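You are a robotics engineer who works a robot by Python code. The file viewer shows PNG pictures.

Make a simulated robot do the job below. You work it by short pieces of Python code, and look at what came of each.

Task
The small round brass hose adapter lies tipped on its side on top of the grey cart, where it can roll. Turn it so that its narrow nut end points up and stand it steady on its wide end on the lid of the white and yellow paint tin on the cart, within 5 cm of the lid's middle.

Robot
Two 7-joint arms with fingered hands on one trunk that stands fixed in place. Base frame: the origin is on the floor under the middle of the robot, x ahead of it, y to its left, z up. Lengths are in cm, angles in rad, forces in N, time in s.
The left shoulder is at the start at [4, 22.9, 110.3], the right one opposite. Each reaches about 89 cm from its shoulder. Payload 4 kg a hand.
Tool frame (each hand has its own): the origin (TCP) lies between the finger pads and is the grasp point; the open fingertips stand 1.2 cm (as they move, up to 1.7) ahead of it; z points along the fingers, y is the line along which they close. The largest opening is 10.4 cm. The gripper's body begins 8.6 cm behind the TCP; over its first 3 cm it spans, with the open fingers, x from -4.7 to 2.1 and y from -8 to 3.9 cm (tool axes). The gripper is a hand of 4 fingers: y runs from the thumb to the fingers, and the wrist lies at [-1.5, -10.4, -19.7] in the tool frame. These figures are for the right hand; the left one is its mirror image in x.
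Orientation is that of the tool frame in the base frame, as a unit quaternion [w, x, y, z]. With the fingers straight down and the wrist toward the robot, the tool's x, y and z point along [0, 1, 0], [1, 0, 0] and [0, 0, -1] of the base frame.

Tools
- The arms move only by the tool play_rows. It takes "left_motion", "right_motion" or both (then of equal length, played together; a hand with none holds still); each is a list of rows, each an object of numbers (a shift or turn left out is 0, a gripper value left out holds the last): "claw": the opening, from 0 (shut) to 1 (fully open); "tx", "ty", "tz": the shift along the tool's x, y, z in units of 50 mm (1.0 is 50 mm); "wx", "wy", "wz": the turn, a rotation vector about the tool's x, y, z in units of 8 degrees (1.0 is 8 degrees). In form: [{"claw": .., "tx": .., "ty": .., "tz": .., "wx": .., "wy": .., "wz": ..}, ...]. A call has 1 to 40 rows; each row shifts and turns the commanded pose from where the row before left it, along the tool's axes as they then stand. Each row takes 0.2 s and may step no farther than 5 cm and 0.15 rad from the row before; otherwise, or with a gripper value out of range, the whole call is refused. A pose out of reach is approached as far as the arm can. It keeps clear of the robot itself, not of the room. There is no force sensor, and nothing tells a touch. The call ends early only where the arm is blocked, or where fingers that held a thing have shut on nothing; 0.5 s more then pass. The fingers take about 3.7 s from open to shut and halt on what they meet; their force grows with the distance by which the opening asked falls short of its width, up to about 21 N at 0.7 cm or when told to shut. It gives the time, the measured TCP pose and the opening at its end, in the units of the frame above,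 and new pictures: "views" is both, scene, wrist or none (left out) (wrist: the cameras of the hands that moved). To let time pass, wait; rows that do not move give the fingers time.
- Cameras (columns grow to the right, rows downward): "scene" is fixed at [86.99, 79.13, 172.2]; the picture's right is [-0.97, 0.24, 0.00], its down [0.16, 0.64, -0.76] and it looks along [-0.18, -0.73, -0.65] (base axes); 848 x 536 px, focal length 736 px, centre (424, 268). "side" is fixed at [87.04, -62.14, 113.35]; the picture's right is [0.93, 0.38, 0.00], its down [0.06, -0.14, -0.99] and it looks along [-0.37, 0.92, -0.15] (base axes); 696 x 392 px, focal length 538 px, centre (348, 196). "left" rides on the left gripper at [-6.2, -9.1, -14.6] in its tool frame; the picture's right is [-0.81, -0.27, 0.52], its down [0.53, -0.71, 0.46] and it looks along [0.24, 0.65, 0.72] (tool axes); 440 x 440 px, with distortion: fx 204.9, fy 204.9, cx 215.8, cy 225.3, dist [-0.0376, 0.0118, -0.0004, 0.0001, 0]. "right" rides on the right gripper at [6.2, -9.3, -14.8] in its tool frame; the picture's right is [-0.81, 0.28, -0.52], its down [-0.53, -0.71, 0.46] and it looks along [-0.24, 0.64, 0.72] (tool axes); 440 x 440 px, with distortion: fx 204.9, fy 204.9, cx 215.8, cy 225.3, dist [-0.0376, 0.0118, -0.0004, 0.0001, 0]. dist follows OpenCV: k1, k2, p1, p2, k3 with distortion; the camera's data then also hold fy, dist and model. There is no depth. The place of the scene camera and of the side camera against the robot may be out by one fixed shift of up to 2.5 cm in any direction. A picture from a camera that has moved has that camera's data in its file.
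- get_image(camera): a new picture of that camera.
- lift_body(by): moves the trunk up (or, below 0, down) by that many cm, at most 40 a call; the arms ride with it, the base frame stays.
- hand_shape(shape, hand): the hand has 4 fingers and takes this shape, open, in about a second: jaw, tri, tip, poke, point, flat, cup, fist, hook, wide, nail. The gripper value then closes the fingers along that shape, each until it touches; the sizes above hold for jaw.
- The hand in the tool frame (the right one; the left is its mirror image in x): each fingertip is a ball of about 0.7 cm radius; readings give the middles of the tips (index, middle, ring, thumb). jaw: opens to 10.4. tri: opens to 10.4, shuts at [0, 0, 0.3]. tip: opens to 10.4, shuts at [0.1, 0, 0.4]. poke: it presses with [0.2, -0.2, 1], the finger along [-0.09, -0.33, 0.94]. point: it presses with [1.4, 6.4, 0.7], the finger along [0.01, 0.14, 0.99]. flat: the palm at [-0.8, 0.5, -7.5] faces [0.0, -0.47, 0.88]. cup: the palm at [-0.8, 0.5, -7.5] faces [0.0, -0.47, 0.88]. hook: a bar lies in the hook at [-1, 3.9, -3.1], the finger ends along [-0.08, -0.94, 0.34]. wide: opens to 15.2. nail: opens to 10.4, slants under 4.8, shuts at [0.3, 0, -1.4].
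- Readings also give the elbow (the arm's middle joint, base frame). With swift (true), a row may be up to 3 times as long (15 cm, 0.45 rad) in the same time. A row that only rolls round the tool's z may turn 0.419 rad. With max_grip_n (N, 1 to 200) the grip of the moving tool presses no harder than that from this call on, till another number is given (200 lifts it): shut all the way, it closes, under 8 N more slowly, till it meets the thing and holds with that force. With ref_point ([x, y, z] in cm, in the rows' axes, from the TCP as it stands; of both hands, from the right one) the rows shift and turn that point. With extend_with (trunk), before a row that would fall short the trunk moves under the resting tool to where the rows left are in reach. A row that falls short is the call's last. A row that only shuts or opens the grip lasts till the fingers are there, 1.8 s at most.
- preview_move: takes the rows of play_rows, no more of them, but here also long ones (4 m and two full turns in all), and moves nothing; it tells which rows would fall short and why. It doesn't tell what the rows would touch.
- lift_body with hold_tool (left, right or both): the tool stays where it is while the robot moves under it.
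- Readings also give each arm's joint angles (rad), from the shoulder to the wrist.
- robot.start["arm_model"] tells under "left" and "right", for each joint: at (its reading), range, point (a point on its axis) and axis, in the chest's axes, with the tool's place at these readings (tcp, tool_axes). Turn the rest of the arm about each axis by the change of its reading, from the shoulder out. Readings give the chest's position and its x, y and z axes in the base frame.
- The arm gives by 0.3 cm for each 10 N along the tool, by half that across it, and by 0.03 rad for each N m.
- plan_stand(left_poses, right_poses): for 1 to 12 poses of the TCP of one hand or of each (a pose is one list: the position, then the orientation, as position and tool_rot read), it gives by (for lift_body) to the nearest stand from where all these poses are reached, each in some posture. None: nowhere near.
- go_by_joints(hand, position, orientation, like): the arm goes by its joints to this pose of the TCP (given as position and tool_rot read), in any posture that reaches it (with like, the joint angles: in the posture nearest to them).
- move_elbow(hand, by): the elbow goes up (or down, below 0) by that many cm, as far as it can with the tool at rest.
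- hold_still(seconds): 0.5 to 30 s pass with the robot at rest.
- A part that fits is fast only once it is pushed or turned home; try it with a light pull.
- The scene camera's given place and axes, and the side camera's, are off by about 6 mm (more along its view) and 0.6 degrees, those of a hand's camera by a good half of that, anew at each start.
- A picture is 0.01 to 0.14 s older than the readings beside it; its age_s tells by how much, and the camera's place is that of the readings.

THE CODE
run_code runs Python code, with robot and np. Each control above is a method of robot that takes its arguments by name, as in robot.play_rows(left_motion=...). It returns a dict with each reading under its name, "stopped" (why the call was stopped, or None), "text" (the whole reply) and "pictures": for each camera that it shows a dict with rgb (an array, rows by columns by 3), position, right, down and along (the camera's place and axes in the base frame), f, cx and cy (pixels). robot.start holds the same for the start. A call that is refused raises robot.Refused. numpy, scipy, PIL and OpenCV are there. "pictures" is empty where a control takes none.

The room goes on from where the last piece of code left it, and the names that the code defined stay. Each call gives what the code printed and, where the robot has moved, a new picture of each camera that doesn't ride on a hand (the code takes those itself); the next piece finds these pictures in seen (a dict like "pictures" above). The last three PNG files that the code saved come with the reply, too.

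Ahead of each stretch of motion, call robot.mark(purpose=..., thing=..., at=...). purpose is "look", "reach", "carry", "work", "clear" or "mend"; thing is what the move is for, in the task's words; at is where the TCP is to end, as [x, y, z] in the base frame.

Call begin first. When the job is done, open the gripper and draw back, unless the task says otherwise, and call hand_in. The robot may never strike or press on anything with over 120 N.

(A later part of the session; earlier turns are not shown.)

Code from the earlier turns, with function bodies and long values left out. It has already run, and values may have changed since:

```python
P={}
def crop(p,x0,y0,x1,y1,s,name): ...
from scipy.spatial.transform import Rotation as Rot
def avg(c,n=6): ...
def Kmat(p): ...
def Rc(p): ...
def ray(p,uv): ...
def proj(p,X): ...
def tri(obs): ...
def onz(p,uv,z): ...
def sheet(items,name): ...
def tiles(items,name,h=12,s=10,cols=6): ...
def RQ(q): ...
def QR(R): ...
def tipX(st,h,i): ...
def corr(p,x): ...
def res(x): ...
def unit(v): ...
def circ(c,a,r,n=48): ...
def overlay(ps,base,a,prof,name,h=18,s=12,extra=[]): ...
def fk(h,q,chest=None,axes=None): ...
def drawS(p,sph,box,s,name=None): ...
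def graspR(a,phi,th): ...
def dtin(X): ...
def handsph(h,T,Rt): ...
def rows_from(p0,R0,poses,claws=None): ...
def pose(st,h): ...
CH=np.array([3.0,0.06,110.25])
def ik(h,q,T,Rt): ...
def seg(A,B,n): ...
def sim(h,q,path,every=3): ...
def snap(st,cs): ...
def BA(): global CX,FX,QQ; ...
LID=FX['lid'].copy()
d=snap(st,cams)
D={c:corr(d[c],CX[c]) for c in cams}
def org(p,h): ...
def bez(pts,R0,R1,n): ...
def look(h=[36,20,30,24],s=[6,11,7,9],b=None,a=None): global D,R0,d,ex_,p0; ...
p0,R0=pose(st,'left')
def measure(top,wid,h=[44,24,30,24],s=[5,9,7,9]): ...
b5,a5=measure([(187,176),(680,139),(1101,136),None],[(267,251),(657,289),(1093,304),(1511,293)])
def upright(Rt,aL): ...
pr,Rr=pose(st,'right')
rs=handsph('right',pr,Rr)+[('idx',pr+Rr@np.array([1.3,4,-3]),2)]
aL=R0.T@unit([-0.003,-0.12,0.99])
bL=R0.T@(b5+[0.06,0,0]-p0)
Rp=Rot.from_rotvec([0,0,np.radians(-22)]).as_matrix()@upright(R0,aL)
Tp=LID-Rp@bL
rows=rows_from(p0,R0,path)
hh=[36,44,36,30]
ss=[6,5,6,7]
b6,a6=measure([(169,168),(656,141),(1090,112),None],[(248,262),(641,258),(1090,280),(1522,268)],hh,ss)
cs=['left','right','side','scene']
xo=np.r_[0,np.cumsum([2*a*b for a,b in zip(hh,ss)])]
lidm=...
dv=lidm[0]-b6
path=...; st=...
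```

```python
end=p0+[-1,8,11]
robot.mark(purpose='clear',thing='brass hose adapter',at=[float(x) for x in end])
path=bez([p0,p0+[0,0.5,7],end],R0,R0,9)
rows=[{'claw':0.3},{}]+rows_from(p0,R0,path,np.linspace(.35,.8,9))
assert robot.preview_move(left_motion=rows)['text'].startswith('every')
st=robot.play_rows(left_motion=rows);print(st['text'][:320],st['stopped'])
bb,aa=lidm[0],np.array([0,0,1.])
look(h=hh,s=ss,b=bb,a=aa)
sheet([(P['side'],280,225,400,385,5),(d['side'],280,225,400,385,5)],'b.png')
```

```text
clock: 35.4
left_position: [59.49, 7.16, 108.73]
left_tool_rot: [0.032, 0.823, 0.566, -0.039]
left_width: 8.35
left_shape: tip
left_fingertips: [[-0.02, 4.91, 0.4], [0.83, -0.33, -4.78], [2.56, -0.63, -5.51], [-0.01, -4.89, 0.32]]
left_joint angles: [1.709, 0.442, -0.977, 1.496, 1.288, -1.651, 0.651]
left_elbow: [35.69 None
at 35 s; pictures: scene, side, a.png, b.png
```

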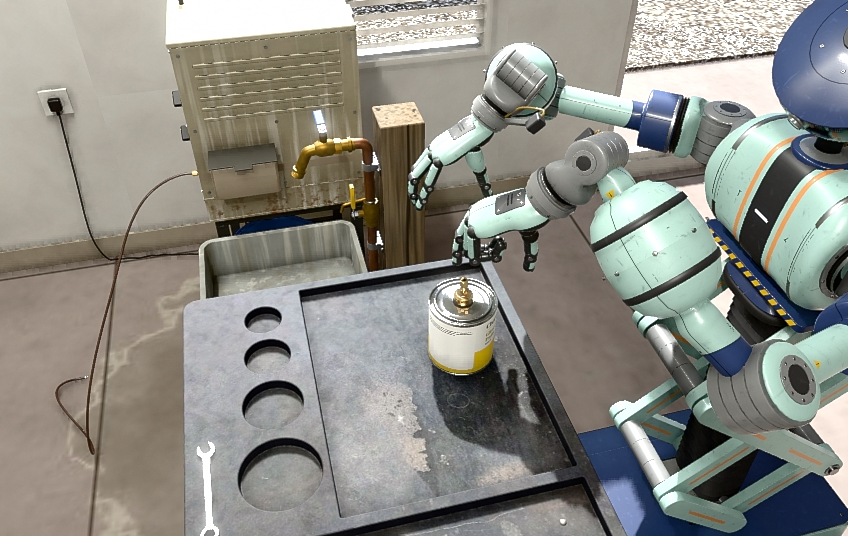

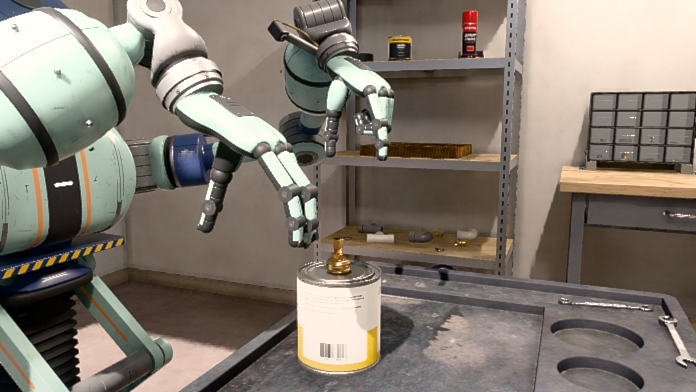

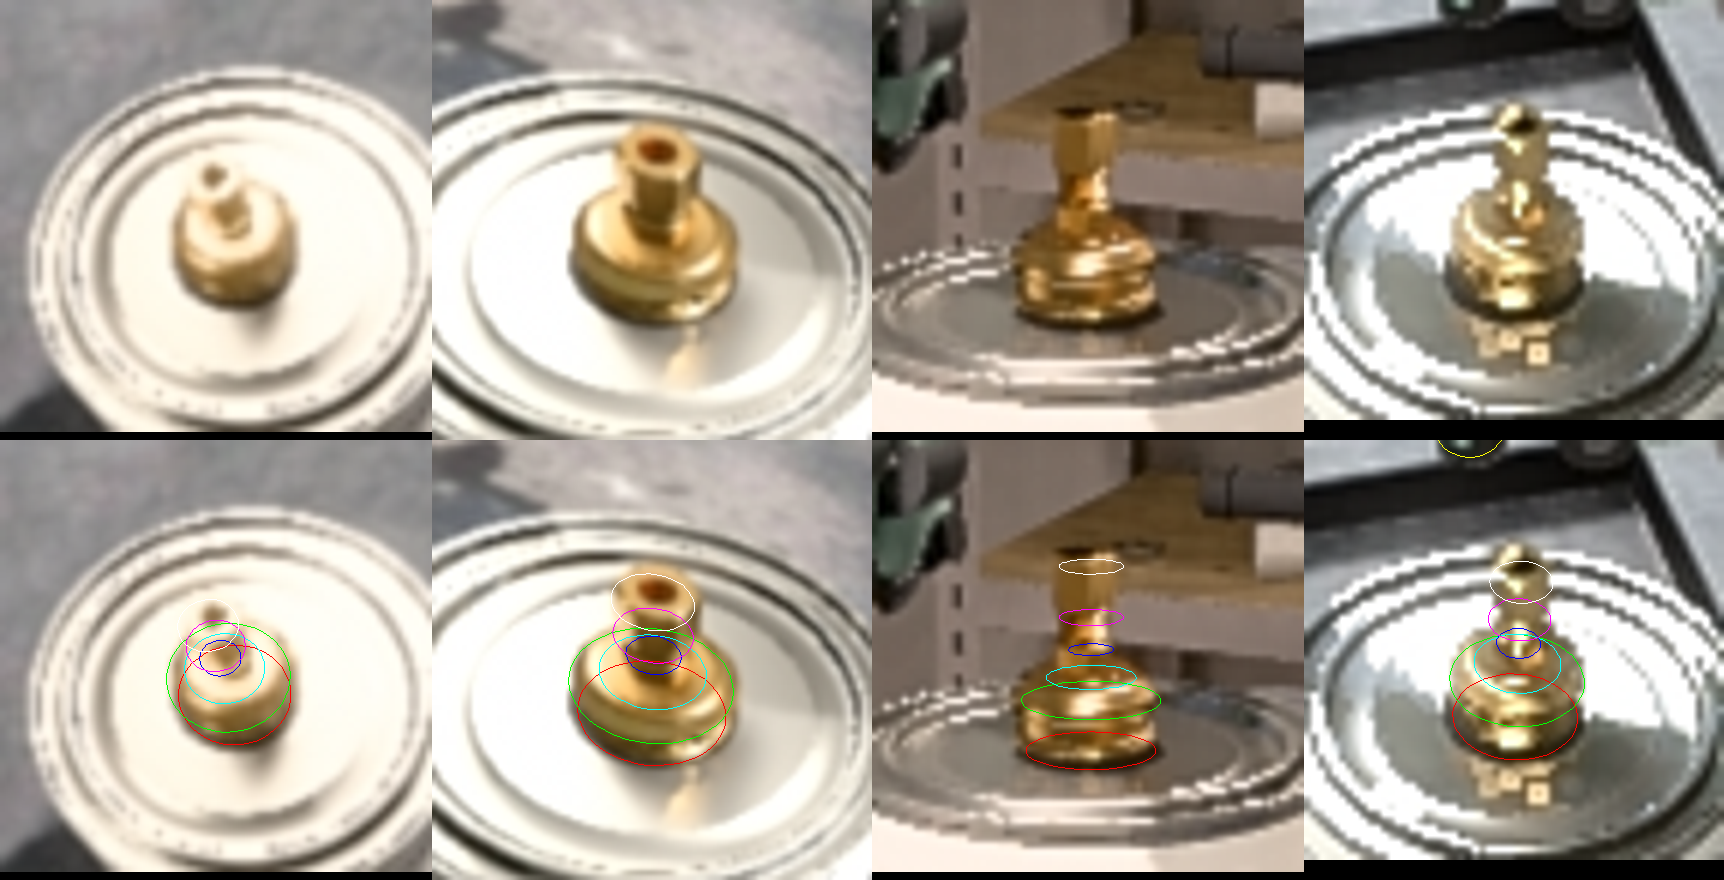

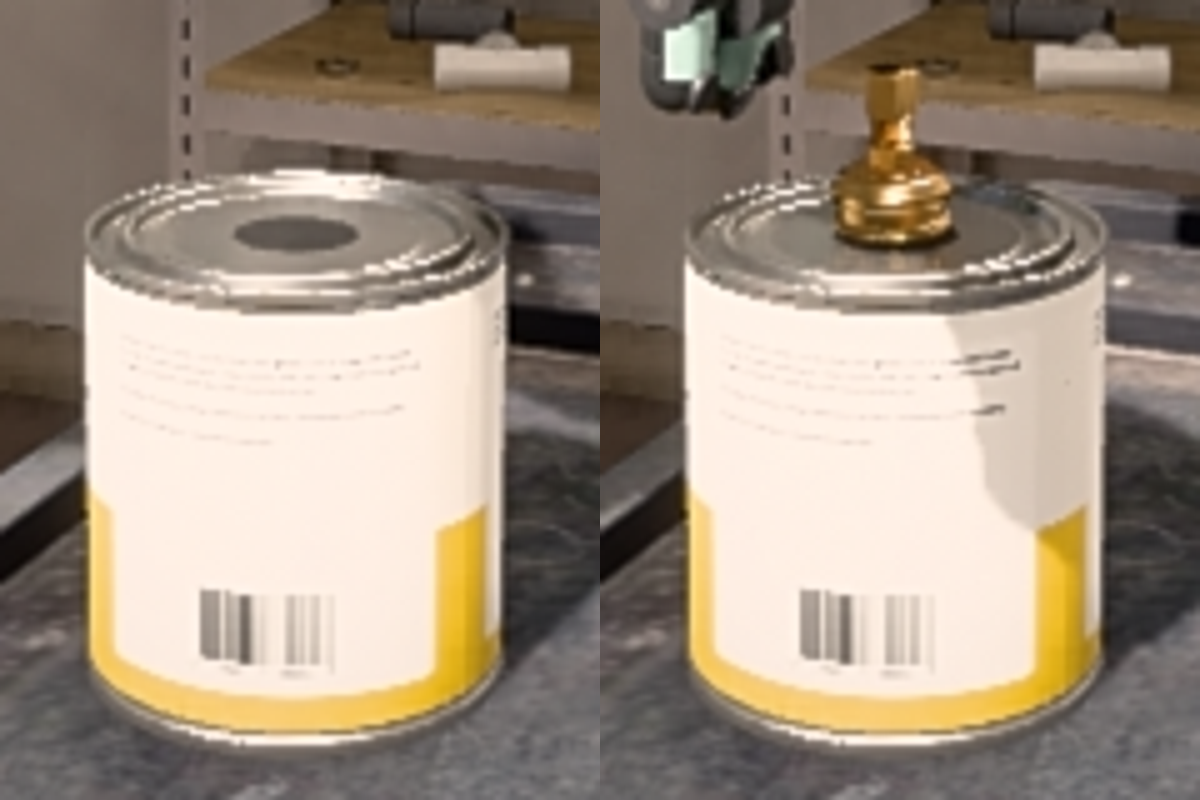

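Request:
hand_in()

```text
Handed in.
```

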